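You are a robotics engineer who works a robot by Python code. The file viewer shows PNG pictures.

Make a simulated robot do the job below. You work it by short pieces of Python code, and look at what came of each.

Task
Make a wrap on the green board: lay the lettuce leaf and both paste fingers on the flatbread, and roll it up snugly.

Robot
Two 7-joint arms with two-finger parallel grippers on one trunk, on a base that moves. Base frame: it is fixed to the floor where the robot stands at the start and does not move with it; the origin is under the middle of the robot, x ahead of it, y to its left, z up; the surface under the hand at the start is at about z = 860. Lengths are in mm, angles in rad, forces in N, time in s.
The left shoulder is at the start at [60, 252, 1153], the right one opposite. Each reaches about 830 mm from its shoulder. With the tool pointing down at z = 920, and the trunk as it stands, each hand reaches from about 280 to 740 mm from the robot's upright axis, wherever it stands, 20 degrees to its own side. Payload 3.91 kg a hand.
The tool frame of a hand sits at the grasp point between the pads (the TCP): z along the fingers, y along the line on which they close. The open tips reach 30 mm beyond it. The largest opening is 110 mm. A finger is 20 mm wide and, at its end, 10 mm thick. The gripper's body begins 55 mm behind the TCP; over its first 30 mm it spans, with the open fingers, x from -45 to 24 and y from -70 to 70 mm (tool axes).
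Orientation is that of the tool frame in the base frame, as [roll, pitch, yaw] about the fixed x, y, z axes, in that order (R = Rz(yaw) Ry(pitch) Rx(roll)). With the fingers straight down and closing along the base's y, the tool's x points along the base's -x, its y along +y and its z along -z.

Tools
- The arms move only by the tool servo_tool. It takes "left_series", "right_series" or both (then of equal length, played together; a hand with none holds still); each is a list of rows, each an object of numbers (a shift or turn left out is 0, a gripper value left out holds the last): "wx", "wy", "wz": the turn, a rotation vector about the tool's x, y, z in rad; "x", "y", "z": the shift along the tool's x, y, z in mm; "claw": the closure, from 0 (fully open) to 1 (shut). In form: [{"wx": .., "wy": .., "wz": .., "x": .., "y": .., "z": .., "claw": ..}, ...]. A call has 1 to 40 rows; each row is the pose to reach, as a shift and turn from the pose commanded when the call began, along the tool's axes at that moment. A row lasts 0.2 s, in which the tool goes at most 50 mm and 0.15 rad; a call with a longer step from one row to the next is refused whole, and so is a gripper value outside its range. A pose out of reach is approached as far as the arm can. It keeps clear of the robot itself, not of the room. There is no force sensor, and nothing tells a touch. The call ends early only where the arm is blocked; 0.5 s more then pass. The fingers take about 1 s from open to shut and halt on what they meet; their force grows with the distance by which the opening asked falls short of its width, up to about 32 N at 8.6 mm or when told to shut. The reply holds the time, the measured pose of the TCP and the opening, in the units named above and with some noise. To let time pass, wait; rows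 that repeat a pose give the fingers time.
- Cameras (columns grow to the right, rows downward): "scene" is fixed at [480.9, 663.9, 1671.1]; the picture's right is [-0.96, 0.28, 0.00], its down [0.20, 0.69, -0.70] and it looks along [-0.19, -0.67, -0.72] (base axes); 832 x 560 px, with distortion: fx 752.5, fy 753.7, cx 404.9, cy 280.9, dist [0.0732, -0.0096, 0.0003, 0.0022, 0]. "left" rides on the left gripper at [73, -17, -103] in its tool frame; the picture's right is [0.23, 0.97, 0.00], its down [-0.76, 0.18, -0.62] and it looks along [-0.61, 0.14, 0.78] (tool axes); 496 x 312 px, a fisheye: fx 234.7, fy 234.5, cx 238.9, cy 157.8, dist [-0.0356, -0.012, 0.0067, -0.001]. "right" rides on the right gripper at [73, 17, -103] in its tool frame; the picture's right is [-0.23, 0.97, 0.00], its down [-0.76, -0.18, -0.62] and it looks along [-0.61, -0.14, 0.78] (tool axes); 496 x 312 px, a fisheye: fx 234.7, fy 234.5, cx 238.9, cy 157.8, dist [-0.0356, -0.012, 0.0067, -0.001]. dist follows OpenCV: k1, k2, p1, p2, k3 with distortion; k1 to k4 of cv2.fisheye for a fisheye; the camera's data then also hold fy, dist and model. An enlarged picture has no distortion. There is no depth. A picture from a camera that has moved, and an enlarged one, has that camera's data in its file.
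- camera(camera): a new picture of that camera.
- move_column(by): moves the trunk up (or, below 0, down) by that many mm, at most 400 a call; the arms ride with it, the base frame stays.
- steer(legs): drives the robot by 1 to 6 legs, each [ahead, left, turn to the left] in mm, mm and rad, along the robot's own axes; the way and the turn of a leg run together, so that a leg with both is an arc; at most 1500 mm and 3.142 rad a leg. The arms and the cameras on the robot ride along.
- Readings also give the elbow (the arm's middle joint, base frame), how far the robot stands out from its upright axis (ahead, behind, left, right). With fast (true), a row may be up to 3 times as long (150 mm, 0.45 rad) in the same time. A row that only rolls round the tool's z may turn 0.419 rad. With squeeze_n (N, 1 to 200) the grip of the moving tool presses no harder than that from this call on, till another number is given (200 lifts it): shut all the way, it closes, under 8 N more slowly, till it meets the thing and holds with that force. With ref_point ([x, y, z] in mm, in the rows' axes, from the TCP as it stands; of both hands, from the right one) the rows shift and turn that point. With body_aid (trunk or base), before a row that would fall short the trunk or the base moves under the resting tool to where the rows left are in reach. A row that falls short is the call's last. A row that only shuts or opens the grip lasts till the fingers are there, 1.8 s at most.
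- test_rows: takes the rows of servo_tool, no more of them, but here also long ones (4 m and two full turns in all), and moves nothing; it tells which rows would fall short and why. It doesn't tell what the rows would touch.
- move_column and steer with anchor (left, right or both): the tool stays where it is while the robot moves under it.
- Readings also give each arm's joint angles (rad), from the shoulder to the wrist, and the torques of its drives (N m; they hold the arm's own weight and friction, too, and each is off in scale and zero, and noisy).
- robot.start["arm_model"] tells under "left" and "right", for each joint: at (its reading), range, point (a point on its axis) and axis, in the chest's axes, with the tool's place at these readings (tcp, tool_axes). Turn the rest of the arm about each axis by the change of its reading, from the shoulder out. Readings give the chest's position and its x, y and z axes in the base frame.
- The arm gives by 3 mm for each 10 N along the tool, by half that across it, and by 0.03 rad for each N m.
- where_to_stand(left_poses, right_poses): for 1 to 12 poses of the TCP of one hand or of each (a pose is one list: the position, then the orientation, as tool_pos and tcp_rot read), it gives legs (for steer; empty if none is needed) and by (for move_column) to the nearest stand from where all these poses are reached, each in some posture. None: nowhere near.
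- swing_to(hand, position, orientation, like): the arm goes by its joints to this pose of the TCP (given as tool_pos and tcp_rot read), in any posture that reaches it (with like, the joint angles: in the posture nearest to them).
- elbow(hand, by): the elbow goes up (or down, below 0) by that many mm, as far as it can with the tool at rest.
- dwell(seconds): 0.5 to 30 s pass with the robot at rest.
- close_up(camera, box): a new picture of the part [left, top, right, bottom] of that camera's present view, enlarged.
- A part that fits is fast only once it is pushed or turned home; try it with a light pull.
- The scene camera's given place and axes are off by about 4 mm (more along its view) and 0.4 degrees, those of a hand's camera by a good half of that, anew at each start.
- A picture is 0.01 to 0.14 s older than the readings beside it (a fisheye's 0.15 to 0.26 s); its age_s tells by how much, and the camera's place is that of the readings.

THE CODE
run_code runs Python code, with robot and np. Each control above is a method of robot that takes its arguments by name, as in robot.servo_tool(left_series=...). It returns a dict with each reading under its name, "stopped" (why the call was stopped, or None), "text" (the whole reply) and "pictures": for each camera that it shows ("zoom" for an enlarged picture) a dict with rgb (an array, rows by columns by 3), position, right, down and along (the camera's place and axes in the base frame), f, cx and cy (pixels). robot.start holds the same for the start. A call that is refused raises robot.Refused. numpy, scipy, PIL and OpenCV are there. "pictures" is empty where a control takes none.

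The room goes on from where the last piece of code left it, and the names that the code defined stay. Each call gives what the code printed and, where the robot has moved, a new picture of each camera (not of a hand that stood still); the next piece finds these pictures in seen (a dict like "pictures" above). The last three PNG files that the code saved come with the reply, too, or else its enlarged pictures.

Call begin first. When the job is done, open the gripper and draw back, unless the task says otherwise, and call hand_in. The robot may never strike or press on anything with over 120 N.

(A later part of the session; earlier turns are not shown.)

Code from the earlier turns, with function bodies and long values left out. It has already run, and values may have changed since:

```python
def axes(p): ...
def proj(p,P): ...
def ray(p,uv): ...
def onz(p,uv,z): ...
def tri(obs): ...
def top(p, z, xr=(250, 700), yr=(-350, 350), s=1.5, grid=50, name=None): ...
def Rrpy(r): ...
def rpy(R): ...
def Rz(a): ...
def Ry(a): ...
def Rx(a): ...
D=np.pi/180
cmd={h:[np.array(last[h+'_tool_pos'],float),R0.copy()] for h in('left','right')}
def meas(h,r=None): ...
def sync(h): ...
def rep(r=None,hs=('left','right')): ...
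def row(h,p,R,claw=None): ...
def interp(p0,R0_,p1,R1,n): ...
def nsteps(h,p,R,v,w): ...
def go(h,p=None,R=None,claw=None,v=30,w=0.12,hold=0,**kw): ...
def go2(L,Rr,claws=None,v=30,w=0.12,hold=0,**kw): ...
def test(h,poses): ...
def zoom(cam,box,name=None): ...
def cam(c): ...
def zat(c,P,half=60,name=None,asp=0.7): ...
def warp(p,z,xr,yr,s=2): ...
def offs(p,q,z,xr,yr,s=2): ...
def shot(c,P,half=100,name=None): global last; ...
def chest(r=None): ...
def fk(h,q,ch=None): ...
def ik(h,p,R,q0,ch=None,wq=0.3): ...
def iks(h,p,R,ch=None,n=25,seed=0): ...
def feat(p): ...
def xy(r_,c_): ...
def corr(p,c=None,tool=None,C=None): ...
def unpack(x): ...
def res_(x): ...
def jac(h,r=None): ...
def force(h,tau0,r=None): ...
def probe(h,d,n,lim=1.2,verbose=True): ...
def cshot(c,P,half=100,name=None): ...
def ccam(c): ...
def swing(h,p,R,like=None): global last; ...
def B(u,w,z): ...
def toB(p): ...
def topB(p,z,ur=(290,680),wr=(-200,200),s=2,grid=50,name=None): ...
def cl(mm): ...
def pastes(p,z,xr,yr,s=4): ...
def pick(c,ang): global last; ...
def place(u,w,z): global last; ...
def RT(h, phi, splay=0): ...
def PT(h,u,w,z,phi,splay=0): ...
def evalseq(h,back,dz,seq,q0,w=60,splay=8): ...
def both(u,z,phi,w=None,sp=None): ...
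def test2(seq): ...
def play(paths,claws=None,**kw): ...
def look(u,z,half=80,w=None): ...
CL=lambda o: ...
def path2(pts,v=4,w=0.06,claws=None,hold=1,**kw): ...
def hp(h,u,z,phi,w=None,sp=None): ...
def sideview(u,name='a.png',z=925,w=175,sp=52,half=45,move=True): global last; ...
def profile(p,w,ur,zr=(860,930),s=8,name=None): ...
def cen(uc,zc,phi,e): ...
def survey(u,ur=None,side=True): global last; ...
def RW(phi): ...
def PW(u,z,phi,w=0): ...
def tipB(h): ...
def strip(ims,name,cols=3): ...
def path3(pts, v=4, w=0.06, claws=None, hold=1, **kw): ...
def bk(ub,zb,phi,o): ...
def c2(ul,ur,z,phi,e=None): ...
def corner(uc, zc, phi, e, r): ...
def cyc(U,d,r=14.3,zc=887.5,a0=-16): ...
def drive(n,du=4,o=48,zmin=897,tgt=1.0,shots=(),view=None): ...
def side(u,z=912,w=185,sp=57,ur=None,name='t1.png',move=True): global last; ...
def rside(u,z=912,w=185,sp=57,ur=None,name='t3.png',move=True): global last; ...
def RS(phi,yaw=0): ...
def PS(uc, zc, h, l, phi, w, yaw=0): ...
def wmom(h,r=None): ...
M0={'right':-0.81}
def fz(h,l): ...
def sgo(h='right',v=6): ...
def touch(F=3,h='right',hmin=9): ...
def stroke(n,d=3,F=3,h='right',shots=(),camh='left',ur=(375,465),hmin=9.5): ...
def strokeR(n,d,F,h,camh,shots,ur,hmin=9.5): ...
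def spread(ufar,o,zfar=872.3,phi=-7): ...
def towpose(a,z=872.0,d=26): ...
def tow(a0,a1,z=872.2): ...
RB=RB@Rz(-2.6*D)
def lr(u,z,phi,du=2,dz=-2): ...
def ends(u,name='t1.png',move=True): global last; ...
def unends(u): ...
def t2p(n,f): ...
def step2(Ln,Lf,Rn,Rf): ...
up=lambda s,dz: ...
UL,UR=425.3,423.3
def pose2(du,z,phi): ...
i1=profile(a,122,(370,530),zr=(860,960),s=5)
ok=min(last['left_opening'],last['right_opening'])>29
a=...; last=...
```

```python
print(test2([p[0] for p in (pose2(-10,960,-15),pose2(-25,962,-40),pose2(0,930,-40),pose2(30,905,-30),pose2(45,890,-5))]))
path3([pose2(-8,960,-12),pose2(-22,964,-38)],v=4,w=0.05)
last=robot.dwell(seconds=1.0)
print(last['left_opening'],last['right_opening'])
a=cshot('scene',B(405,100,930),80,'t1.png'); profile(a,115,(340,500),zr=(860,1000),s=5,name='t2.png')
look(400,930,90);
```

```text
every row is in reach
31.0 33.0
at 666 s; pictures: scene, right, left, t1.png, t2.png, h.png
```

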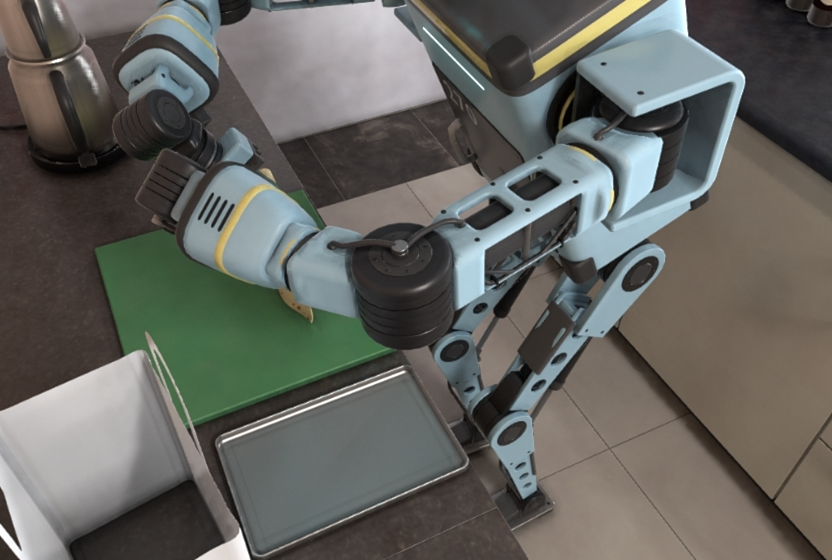

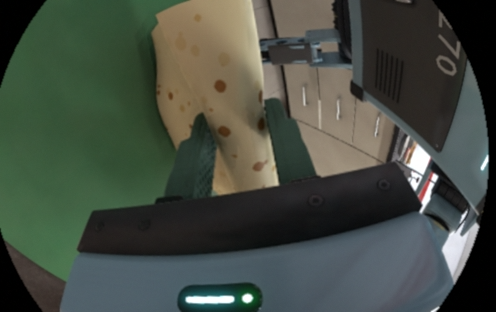

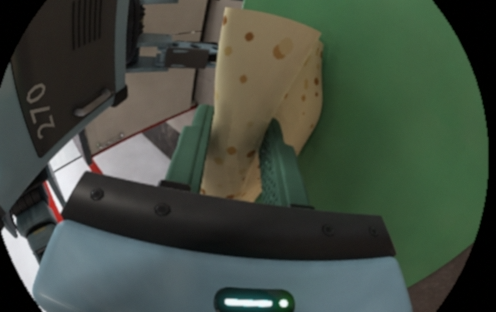

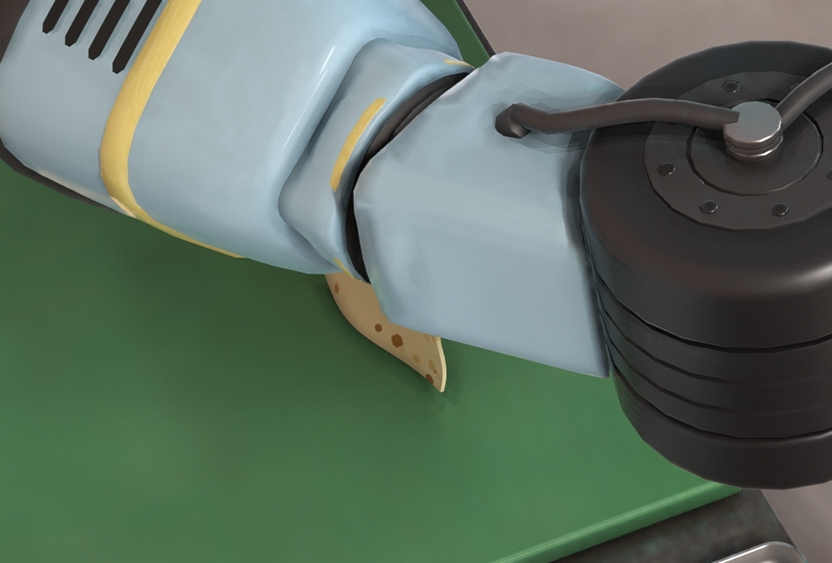

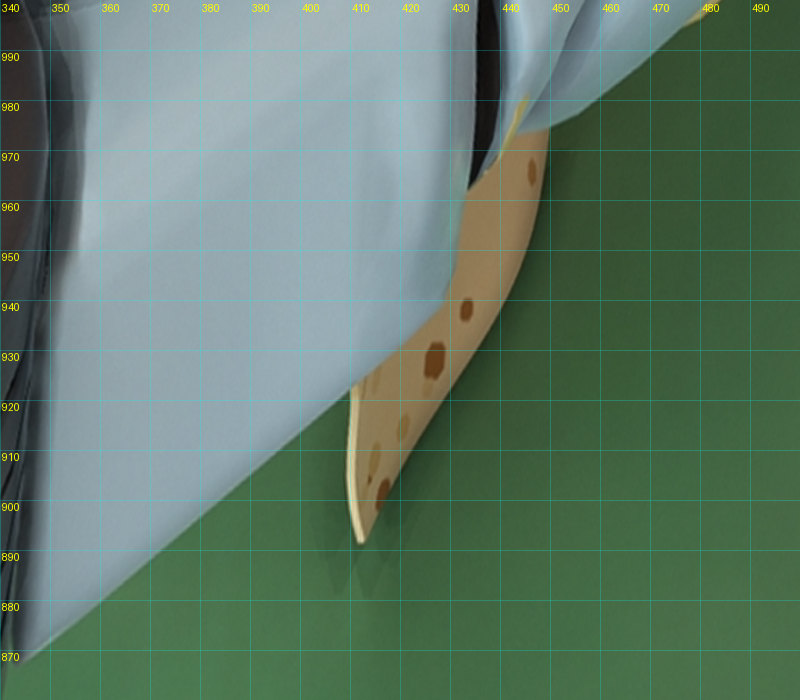

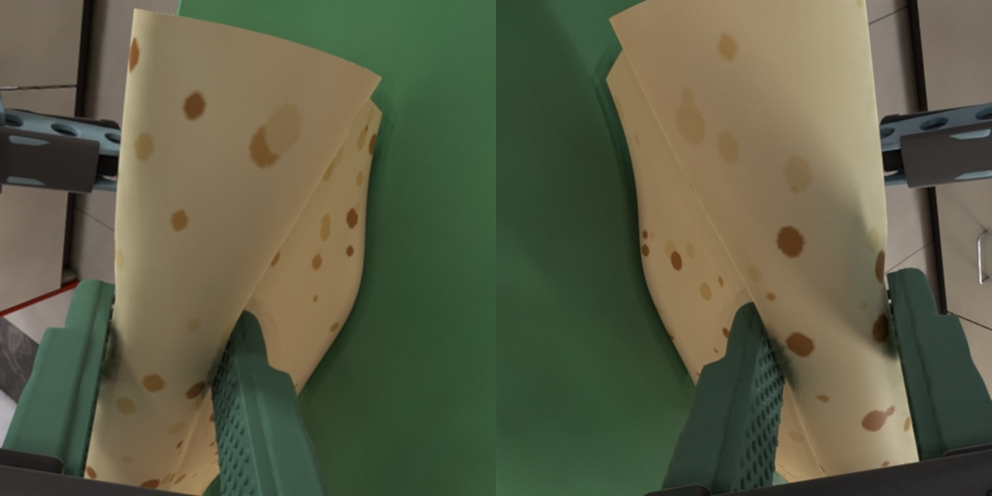

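```python
print(test2([p[0] for p in (pose2(-30,966,-52),pose2(-10,955,-52),pose2(10,945,-50))]))
path3([pose2(-32,966,-52)],v=4,w=0.05)
last=robot.dwell(seconds=1.0)
print(last['left_opening'],last['right_opening'],tipB('left'),tipB('right'))
a=cshot('scene',B(395,100,910),70,'t1.png'); topB(a,880,ur=(340,480),wr=(-50,160),s=4,grid=10,name='t2.png')
look(395,920,90);
```

```text
every row is in reach
25.8 32.0 [387.49894202  47.69763103 960.48220467] [385.92577753 -48.332496   963.67924555]
at 669 s; pictures: scene, right, left, t1.png, t2.png, h.png
```

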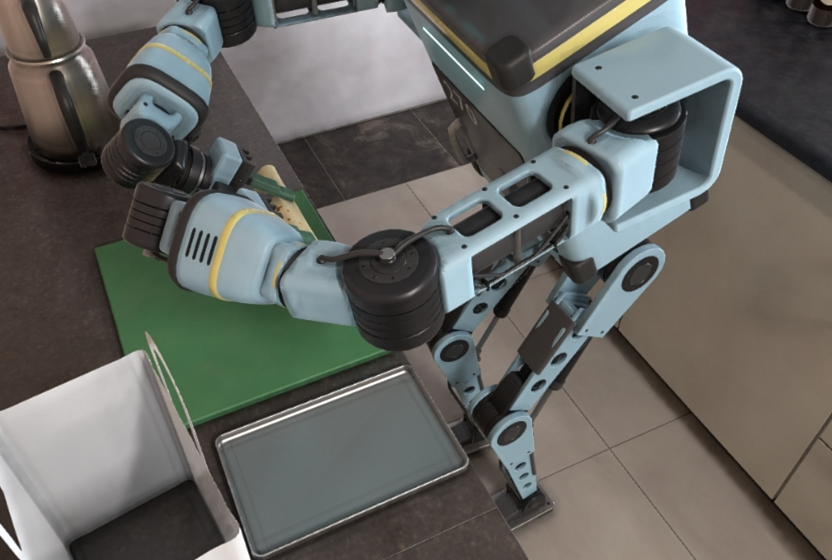

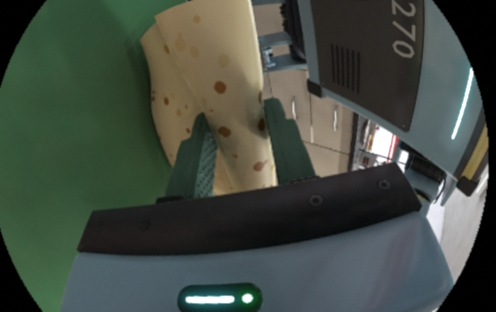

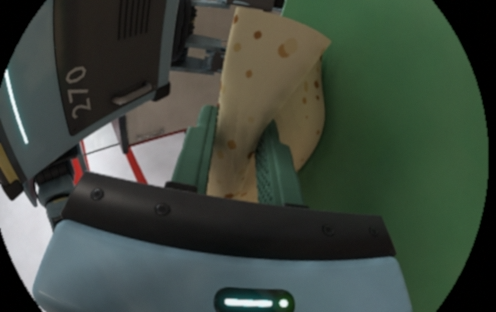

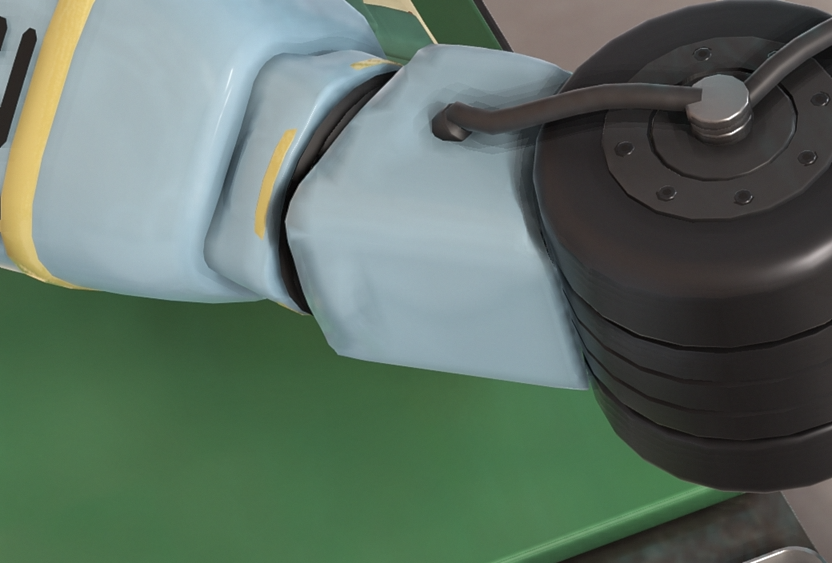

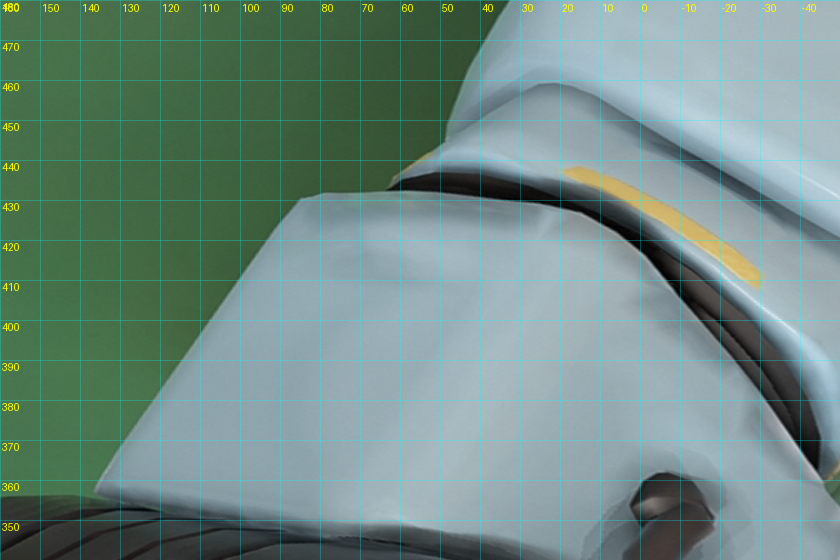

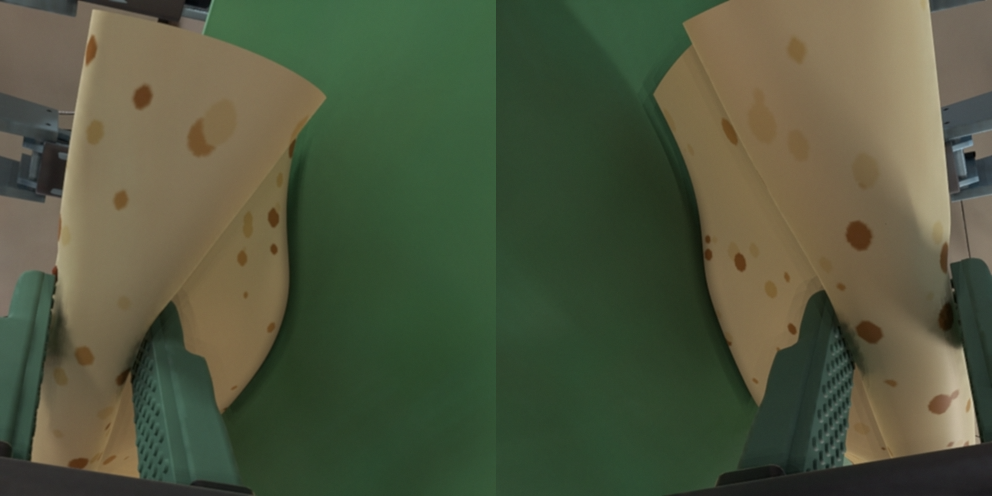

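```python
path3([pose2(-5,954,-50),pose2(15,938,-45)],v=6,w=0.05,hold=0)
print(last['left_opening'],last['right_opening'],tipB('left'),tipB('right'))
look(425,910,90);
a=cshot('scene',B(420,100,900),70,'t1.png')
```

```text
25.9 32.0 [435.7627995   48.63275586 932.95155843] [432.72067124 -47.40612866 933.4066566 ]
at 672 s; pictures: scene, right, left, h.png, t1.png
```

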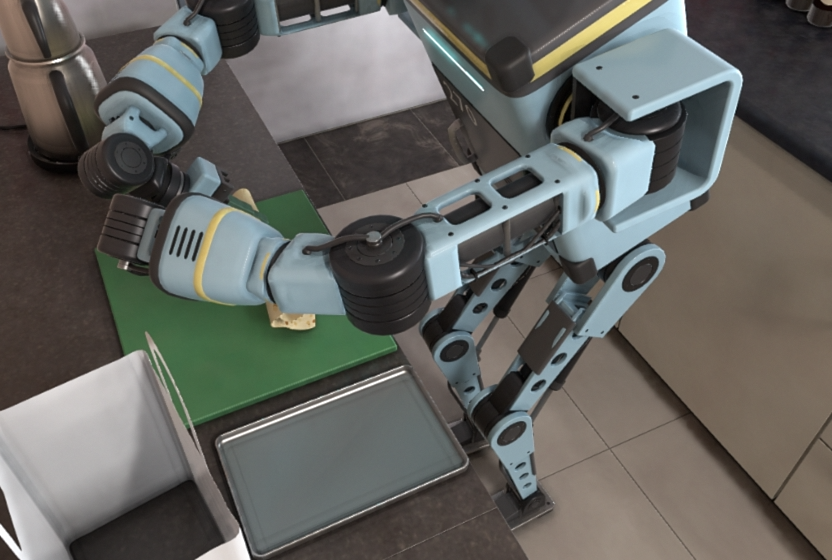

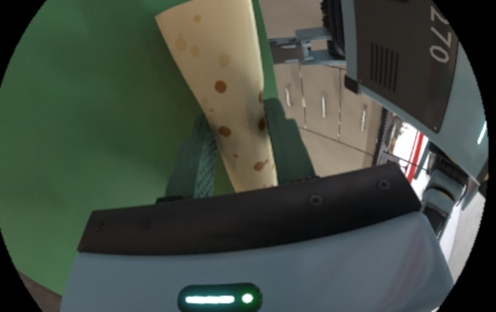

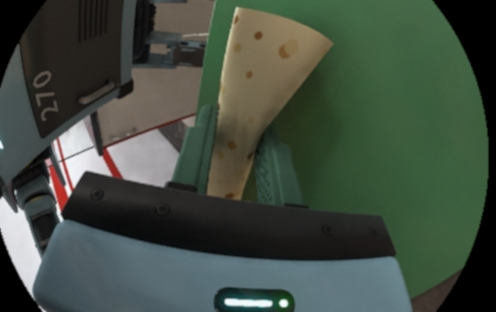

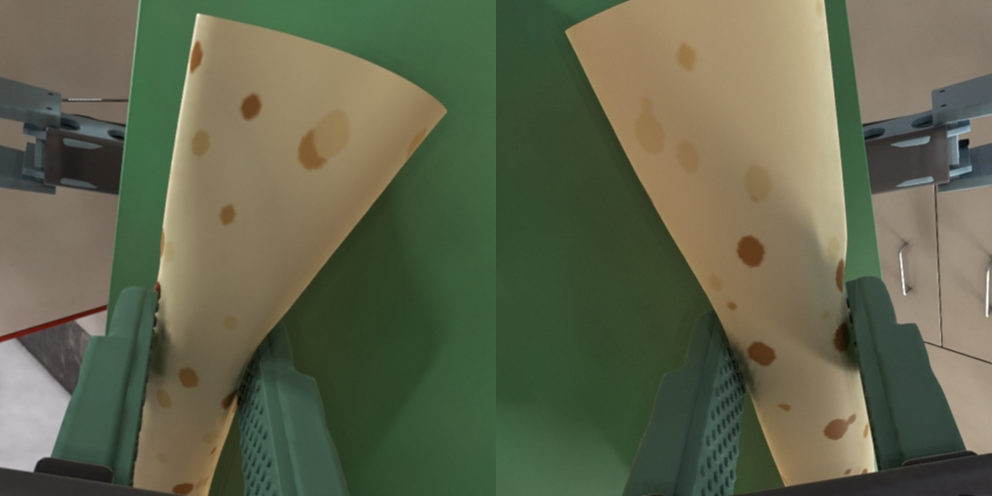

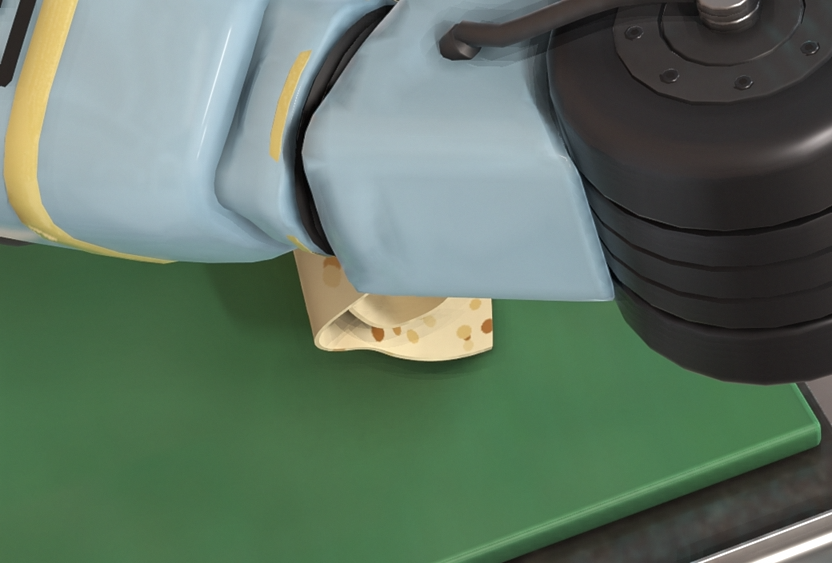

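```python
path3([pose2(36,917,-30),pose2(52,900,-10),pose2(58,892,4)],v=4,w=0.05)
last=robot.dwell(seconds=0.5)
print(last['left_opening'],last['right_opening'],tipB('left'),tipB('right'))
look(470,885,80);
a=cshot('scene',B(465,110,890),60,'t1.png'); profile(a,120,(390,540),zr=(860,930),s=6,name='t2.png');
```

```text
27.7 32.4 [481.48836506  47.1440642  888.68900399] [480.38591289 -48.42296946 885.48743741]
at 678 s; pictures: scene, right, left, h.png, t1.png, t2.png
```

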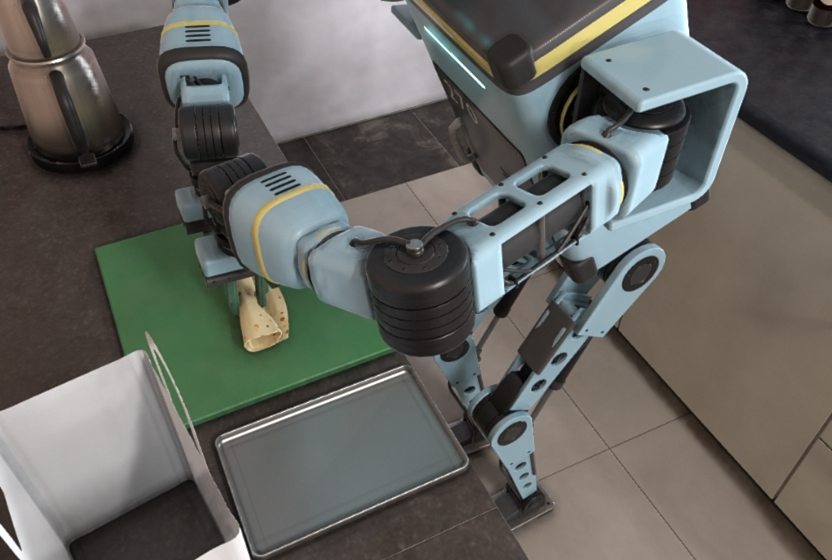

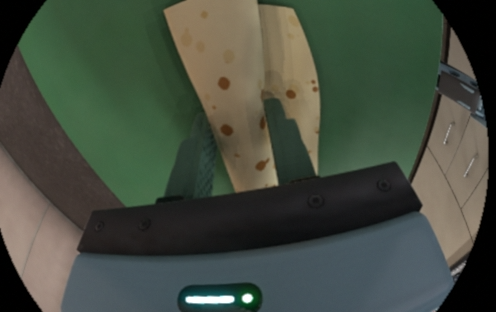

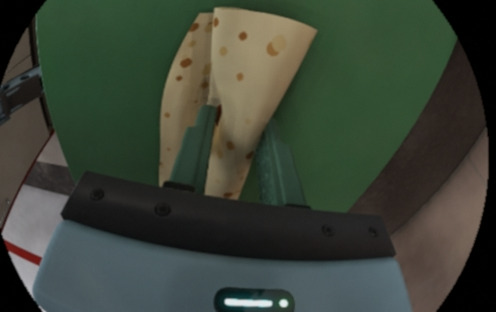

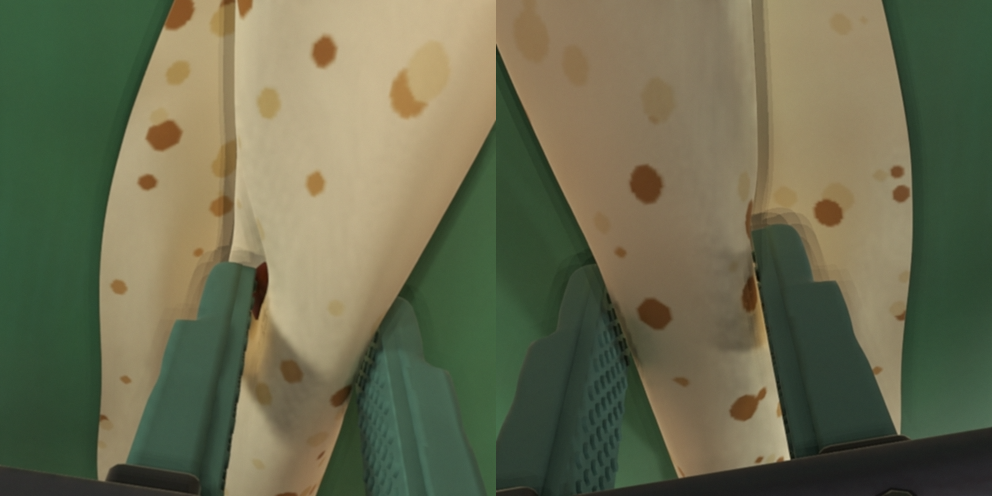

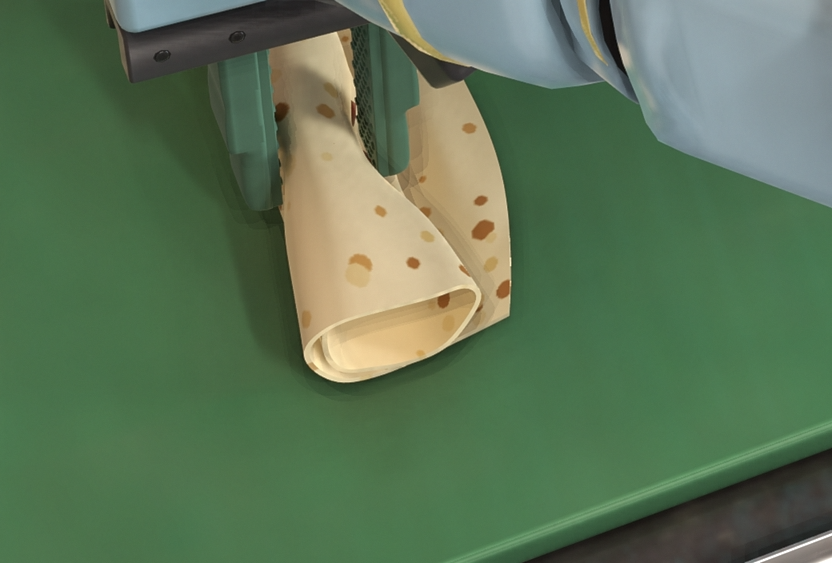

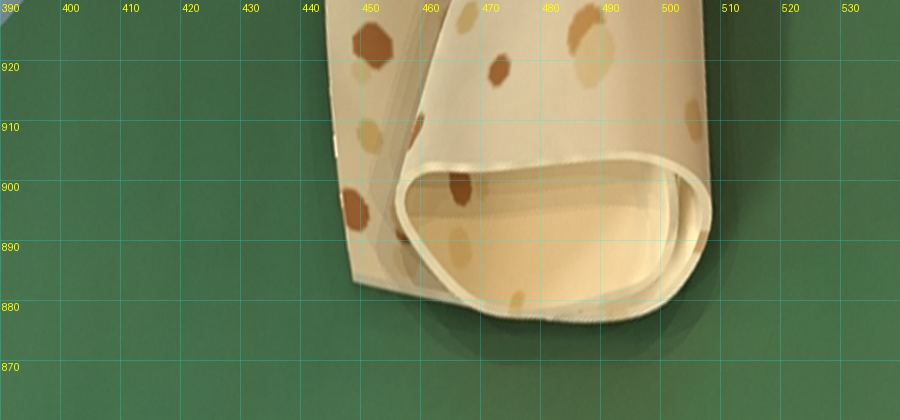

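```python
a,b=pose2(58,892,4)
a=(a[0],a[1]+1.0,a[2]); b=(b[0],b[1]-5.5,b[2])
path3([(a,b)],v=1.5)
print(last['left_opening'],last['right_opening'],tipB('left'),tipB('right'))
path3([(a,b,(40,42))],v=1,hold=0,squeeze_n=200)
go2(tuple(cmd['left']),tuple(cmd['right']),claws={'left':cl(42),'right':cl(44)},hold=2)
go2(tuple(cmd['left']),tuple(cmd['right']),claws={'left':cl(62),'right':cl(62)},hold=3)
look(478,885,80)
path2([(480,900,3),(478,950,0)],v=8)
ends(480)
a=cshot('scene',B(470,0,880),150,'t3.png')
topB(a,885,ur=(380,580),wr=(-200,200),s=2.5,name='t2.png');
```

```text
27.6 31.9 [481.69716502  47.33635008 888.70127329] [482.87181794 -47.94350718 881.59918452]
at 692 s; pictures: scene, right, left, t1.png, t3.png, t2.png
```

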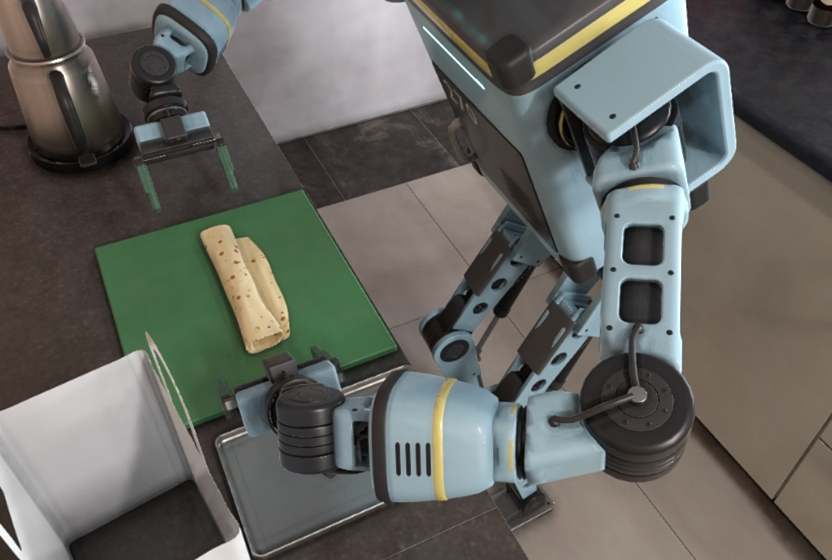

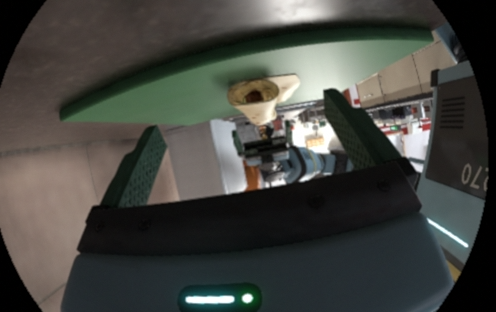

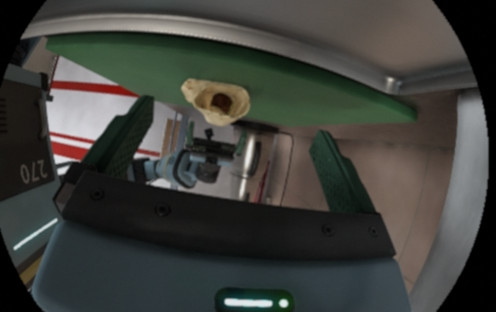

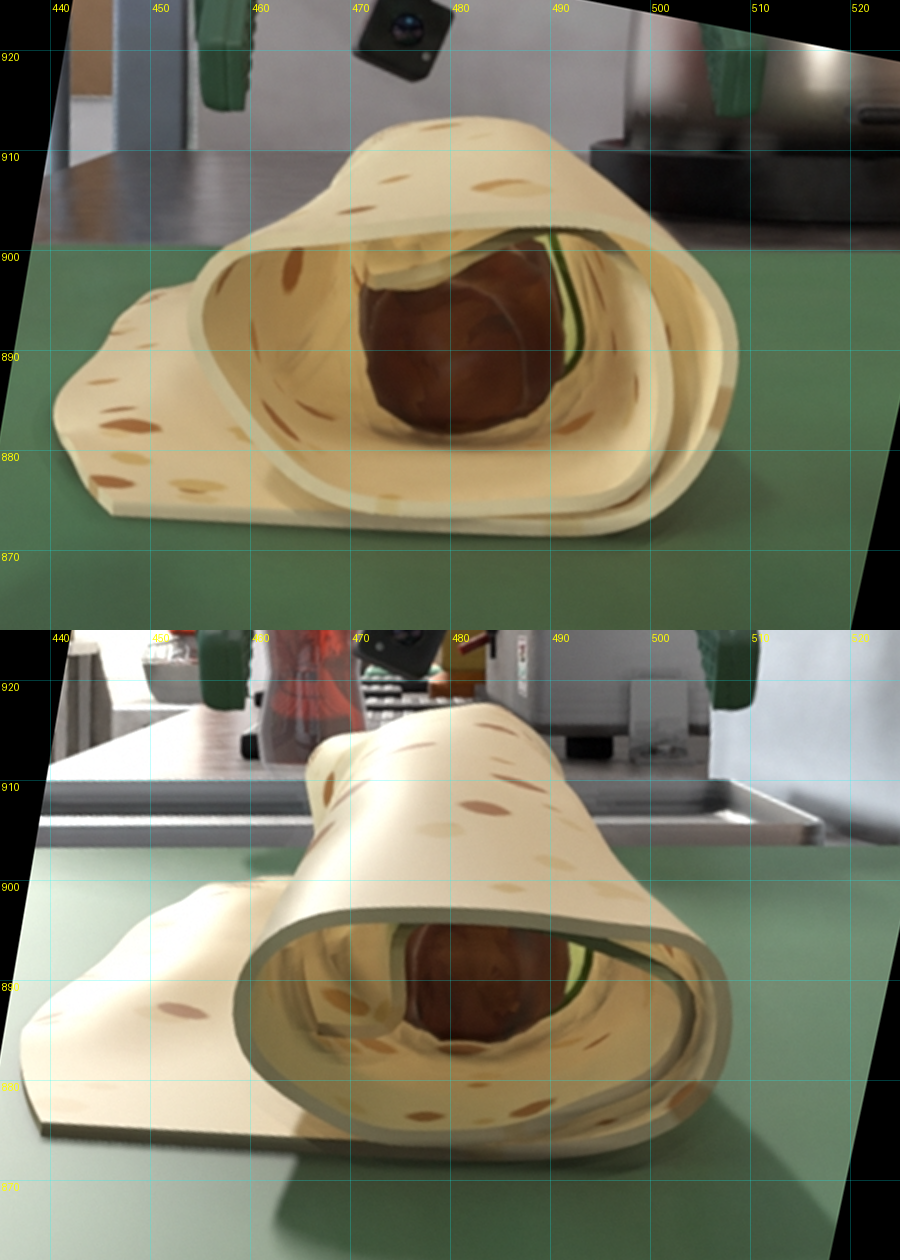

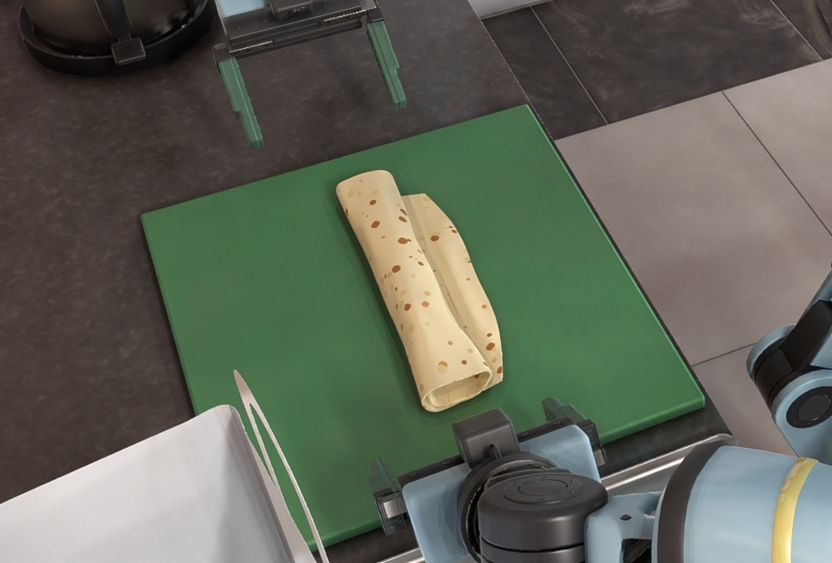

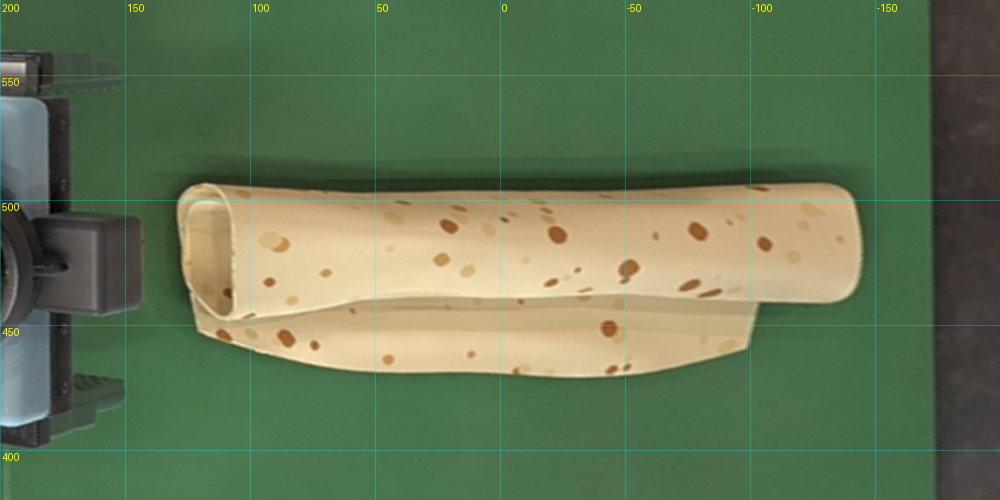

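```python
go('left',*hp('left',492,965,0,160,25),v=20,w=0.1)
go('left',*hp('left',470,1000,0,100,10),v=20,w=0.1)
go('left',*PW(470,1000,0,w=30),v=20,w=0.14,claw=cl(80))
print(test('left',[PS(482,960,14,40,45,2),PS(482,925,14,40,70,2),PS(482,885,15,40,70,2),PS(442,885,15,0,70,2)]))
go('left',*PS(482,960,14,40,45,2),v=20,w=0.1)
go('left',*PS(482,935,14,40,70,2),v=15,w=0.1,hold=1)
ms=[]
for z in (925,920,915):
    go('left',*PS(482,z,14,40,70,2),v=5,hold=1); ms.append((RB.T@wmom('left'))[1])
print(ms); M0['left']=float(np.mean(ms))
go('right',*hp('right',474,912,0,185,57),v=10,hold=1)
last=robot.dwell(seconds=0.5)
rep()
a=cshot('right',B(465,-100,892),55); profile(a,-115,(410,520),zr=(862,935),s=8,name='t3.png');
```

```text
every row is in reach
[np.float64(-0.7421131703286313), np.float64(-0.7494327972401797), np.float64(-0.7470146949332257)]
left pos [ 526.2 -131.4  933.5] err [-1.4 -1.5 -0.6] rerr [ 0.002  0.003 -0.   ] open 80.2 q [ 1.98  0.1  -2.13  1.95  0.25 -1.67 -0.98]
right pos [ 535.  -342.3  929.2] err [-1.6  1.2  0.9] rerr [-0.004  0.001 -0.002] open 110.0 q [ 1.67  1.07 -1.57  1.72  2.39 -0.88 -1.4 ]
at 706 s; pictures: scene, right, left, t3.png
```

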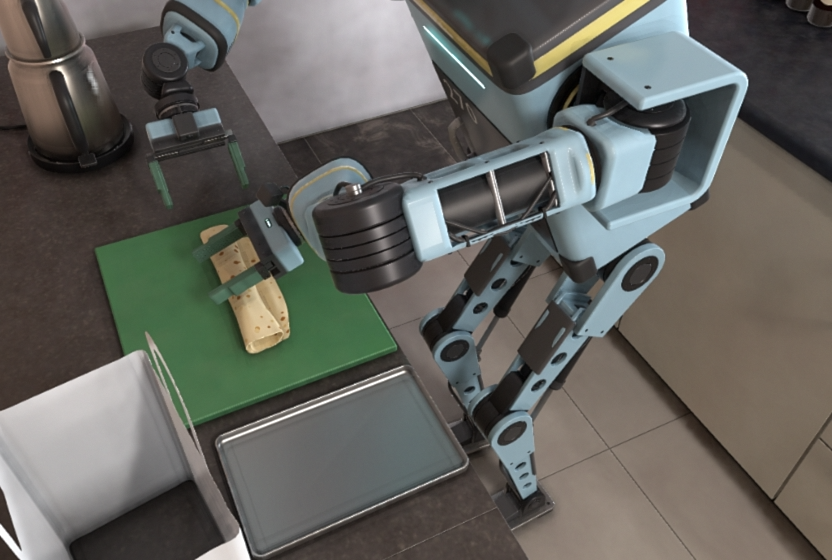

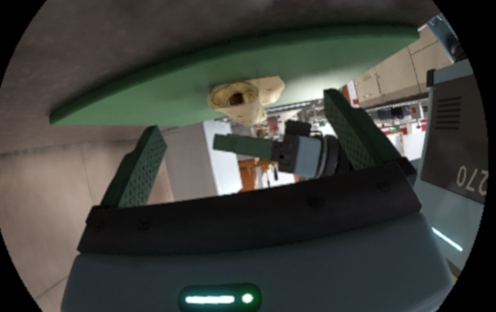

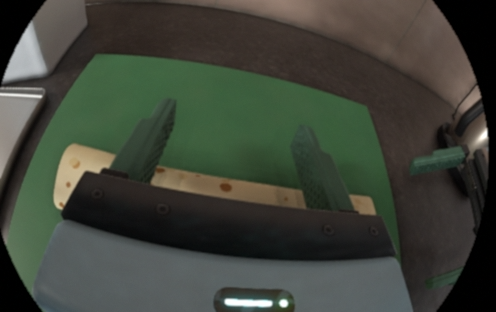

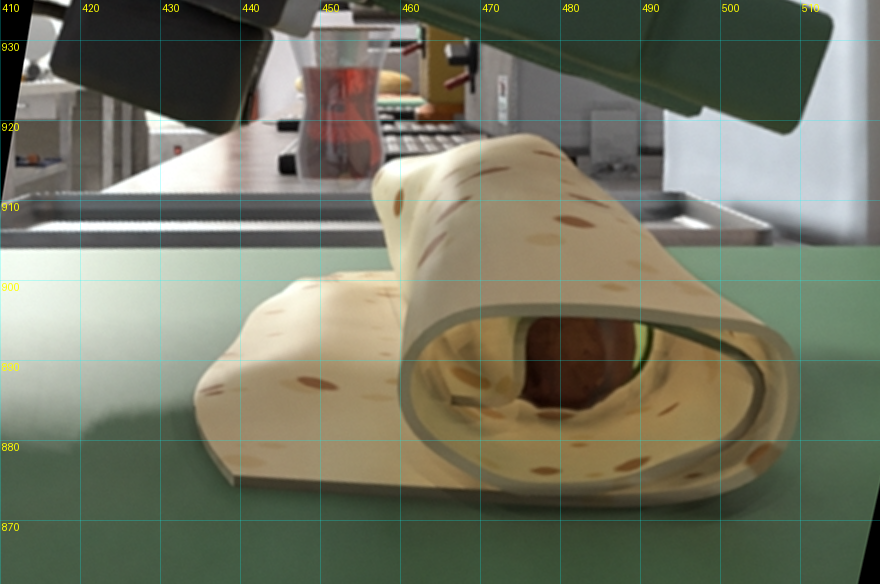

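```python
st=dict(uc=482.,zc=885.,h=29.,l=42.,phi=70,w=2)
touch(2.5,'left',hmin=13)
a=cshot('right',B(465,-100,888),55); im0=profile(a,-115,(410,520),zr=(865,922),s=6)
def strokeR(n,d,F,h,camh,shots,ur,hmin=9.5):
    ims=[]
    for i in range(n):
        st['uc']+=d;st['l']+=d;sgo(h,v=8);f=fz(h,st['l'])
        p,R=meas(h); hm=(p-B(st['uc'],st['w'],st['zc']))@R[:,0]-10
        print(f"uc {st['uc']:.0f} l {st['l']:.0f} h {st['h']:.1f} hm {hm:.1f} F {f:.1f}")
        st['h']=max(hmin,st['h']+np.clip(0.4*(f-F),-1.2,2.0))
        if i in shots:
            sg=1 if camh=='left' else -1
            a=cshot(camh,B((ur[0]+ur[1])/2,sg*100,888),55);ims.append(profile(a,sg*115,ur,zr=(865,922),s=6))
    return ims
ims=strokeR(8,-2.5,2.7,'left','right',(1,4,7),(410,520),hmin=13)
strip([im0]+ims,'t3.png',2)
a=cshot('scene',B(465,100,890),70,'t1.png')
```

```text
h 29.0 F 0.2 | h 27.5 F -0.1 | h 26.0 F -0.1 | h 24.5 F -0.0 | h 23.0 F 0.0 | h 21.5 F 0.9 | h 20.8 F 0.6 | h 20.1 F 1.0 | h 19.4 F 1.3 | h 18.7 F 1.3 | h 18.0 F 2.5 | 
uc 480 l 40 h 18.0 hm 18.4 F 3.9
uc 477 l 37 h 18.5 hm 17.3 F 2.9
uc 474 l 34 h 18.6 hm 17.7 F 1.8
uc 472 l 32 h 18.2 hm 17.2 F 0.8
uc 470 l 30 h 17.5 hm 16.0 F 1.2
uc 467 l 27 h 16.9 hm 16.0 F 1.4
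uc 464 l 24 h 16.4 hm 15.3 F 1.1
uc 462 l 22 h 15.7 hm 14.4 F 1.3
at 716 s; pictures: scene, left, t3.png, t1.png
```

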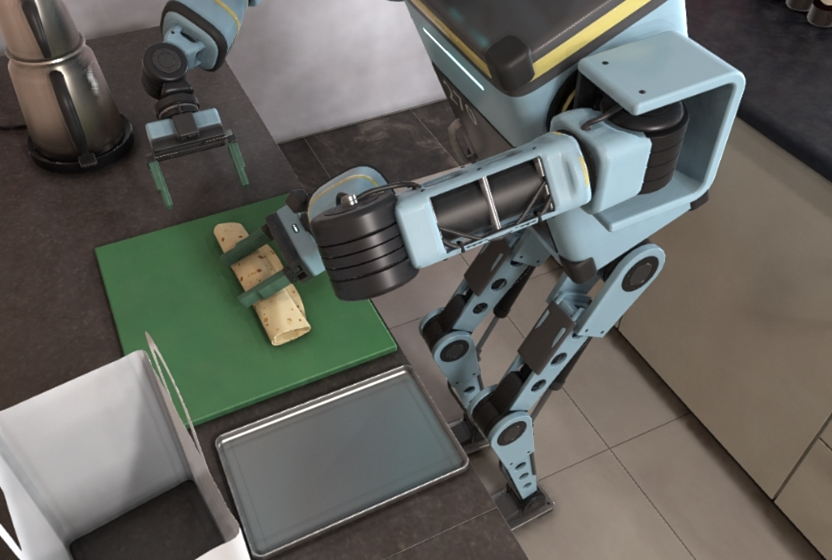

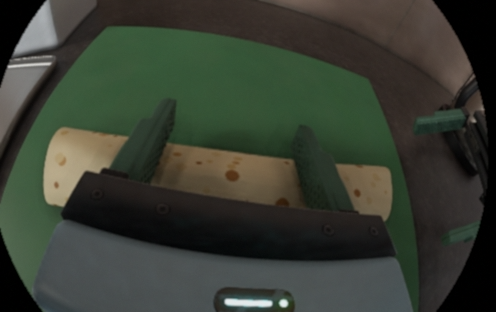

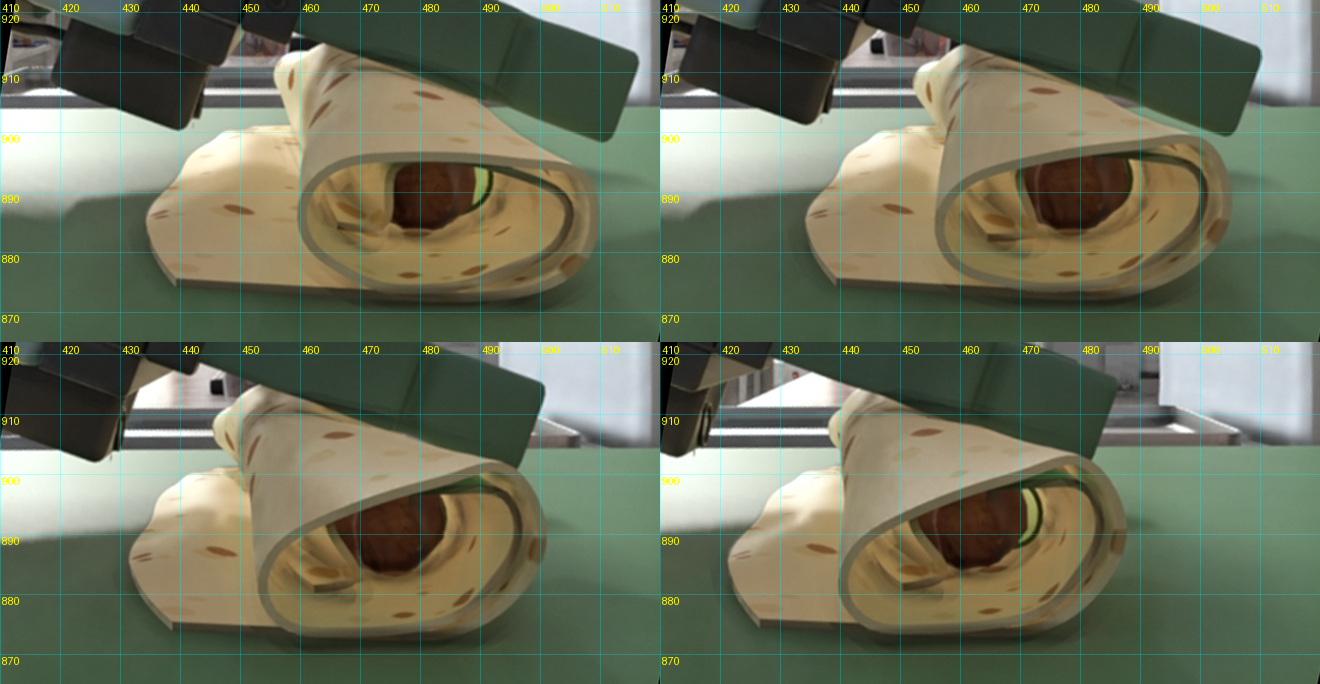

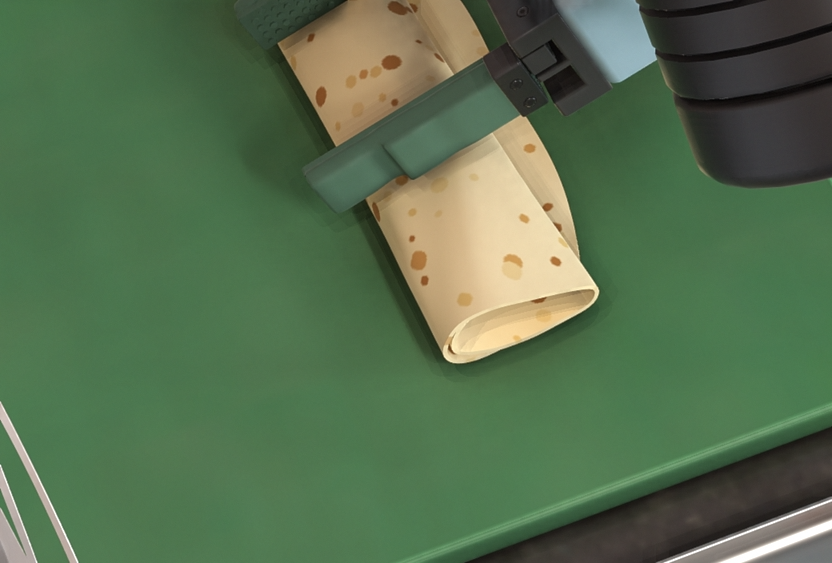

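```python
st['h']=22;sgo('left',v=2);st['h']=45;sgo('left',v=10)
go('left',*PS(462,960,14,22,45,2),v=20,w=0.1)
go('left',*PW(460,1000,0,w=30),v=20,w=0.1)
go('left',*hp('left',460,1000,0,100,10),v=20,w=0.14)
side(455,name=None)
go('right',*hp('right',470,912,0,185,57),v=10,hold=1)
last=robot.dwell(seconds=0.5)
ends(457,move=False)
a=cshot('scene',B(455,0,880),150,'t3.png')
topB(a,885,ur=(370,570),wr=(-200,200),s=2.5,grid=20,name='t2.png');
```

```text
at 730 s; pictures: scene, right, left, t1.png, t3.png, t2.png
```

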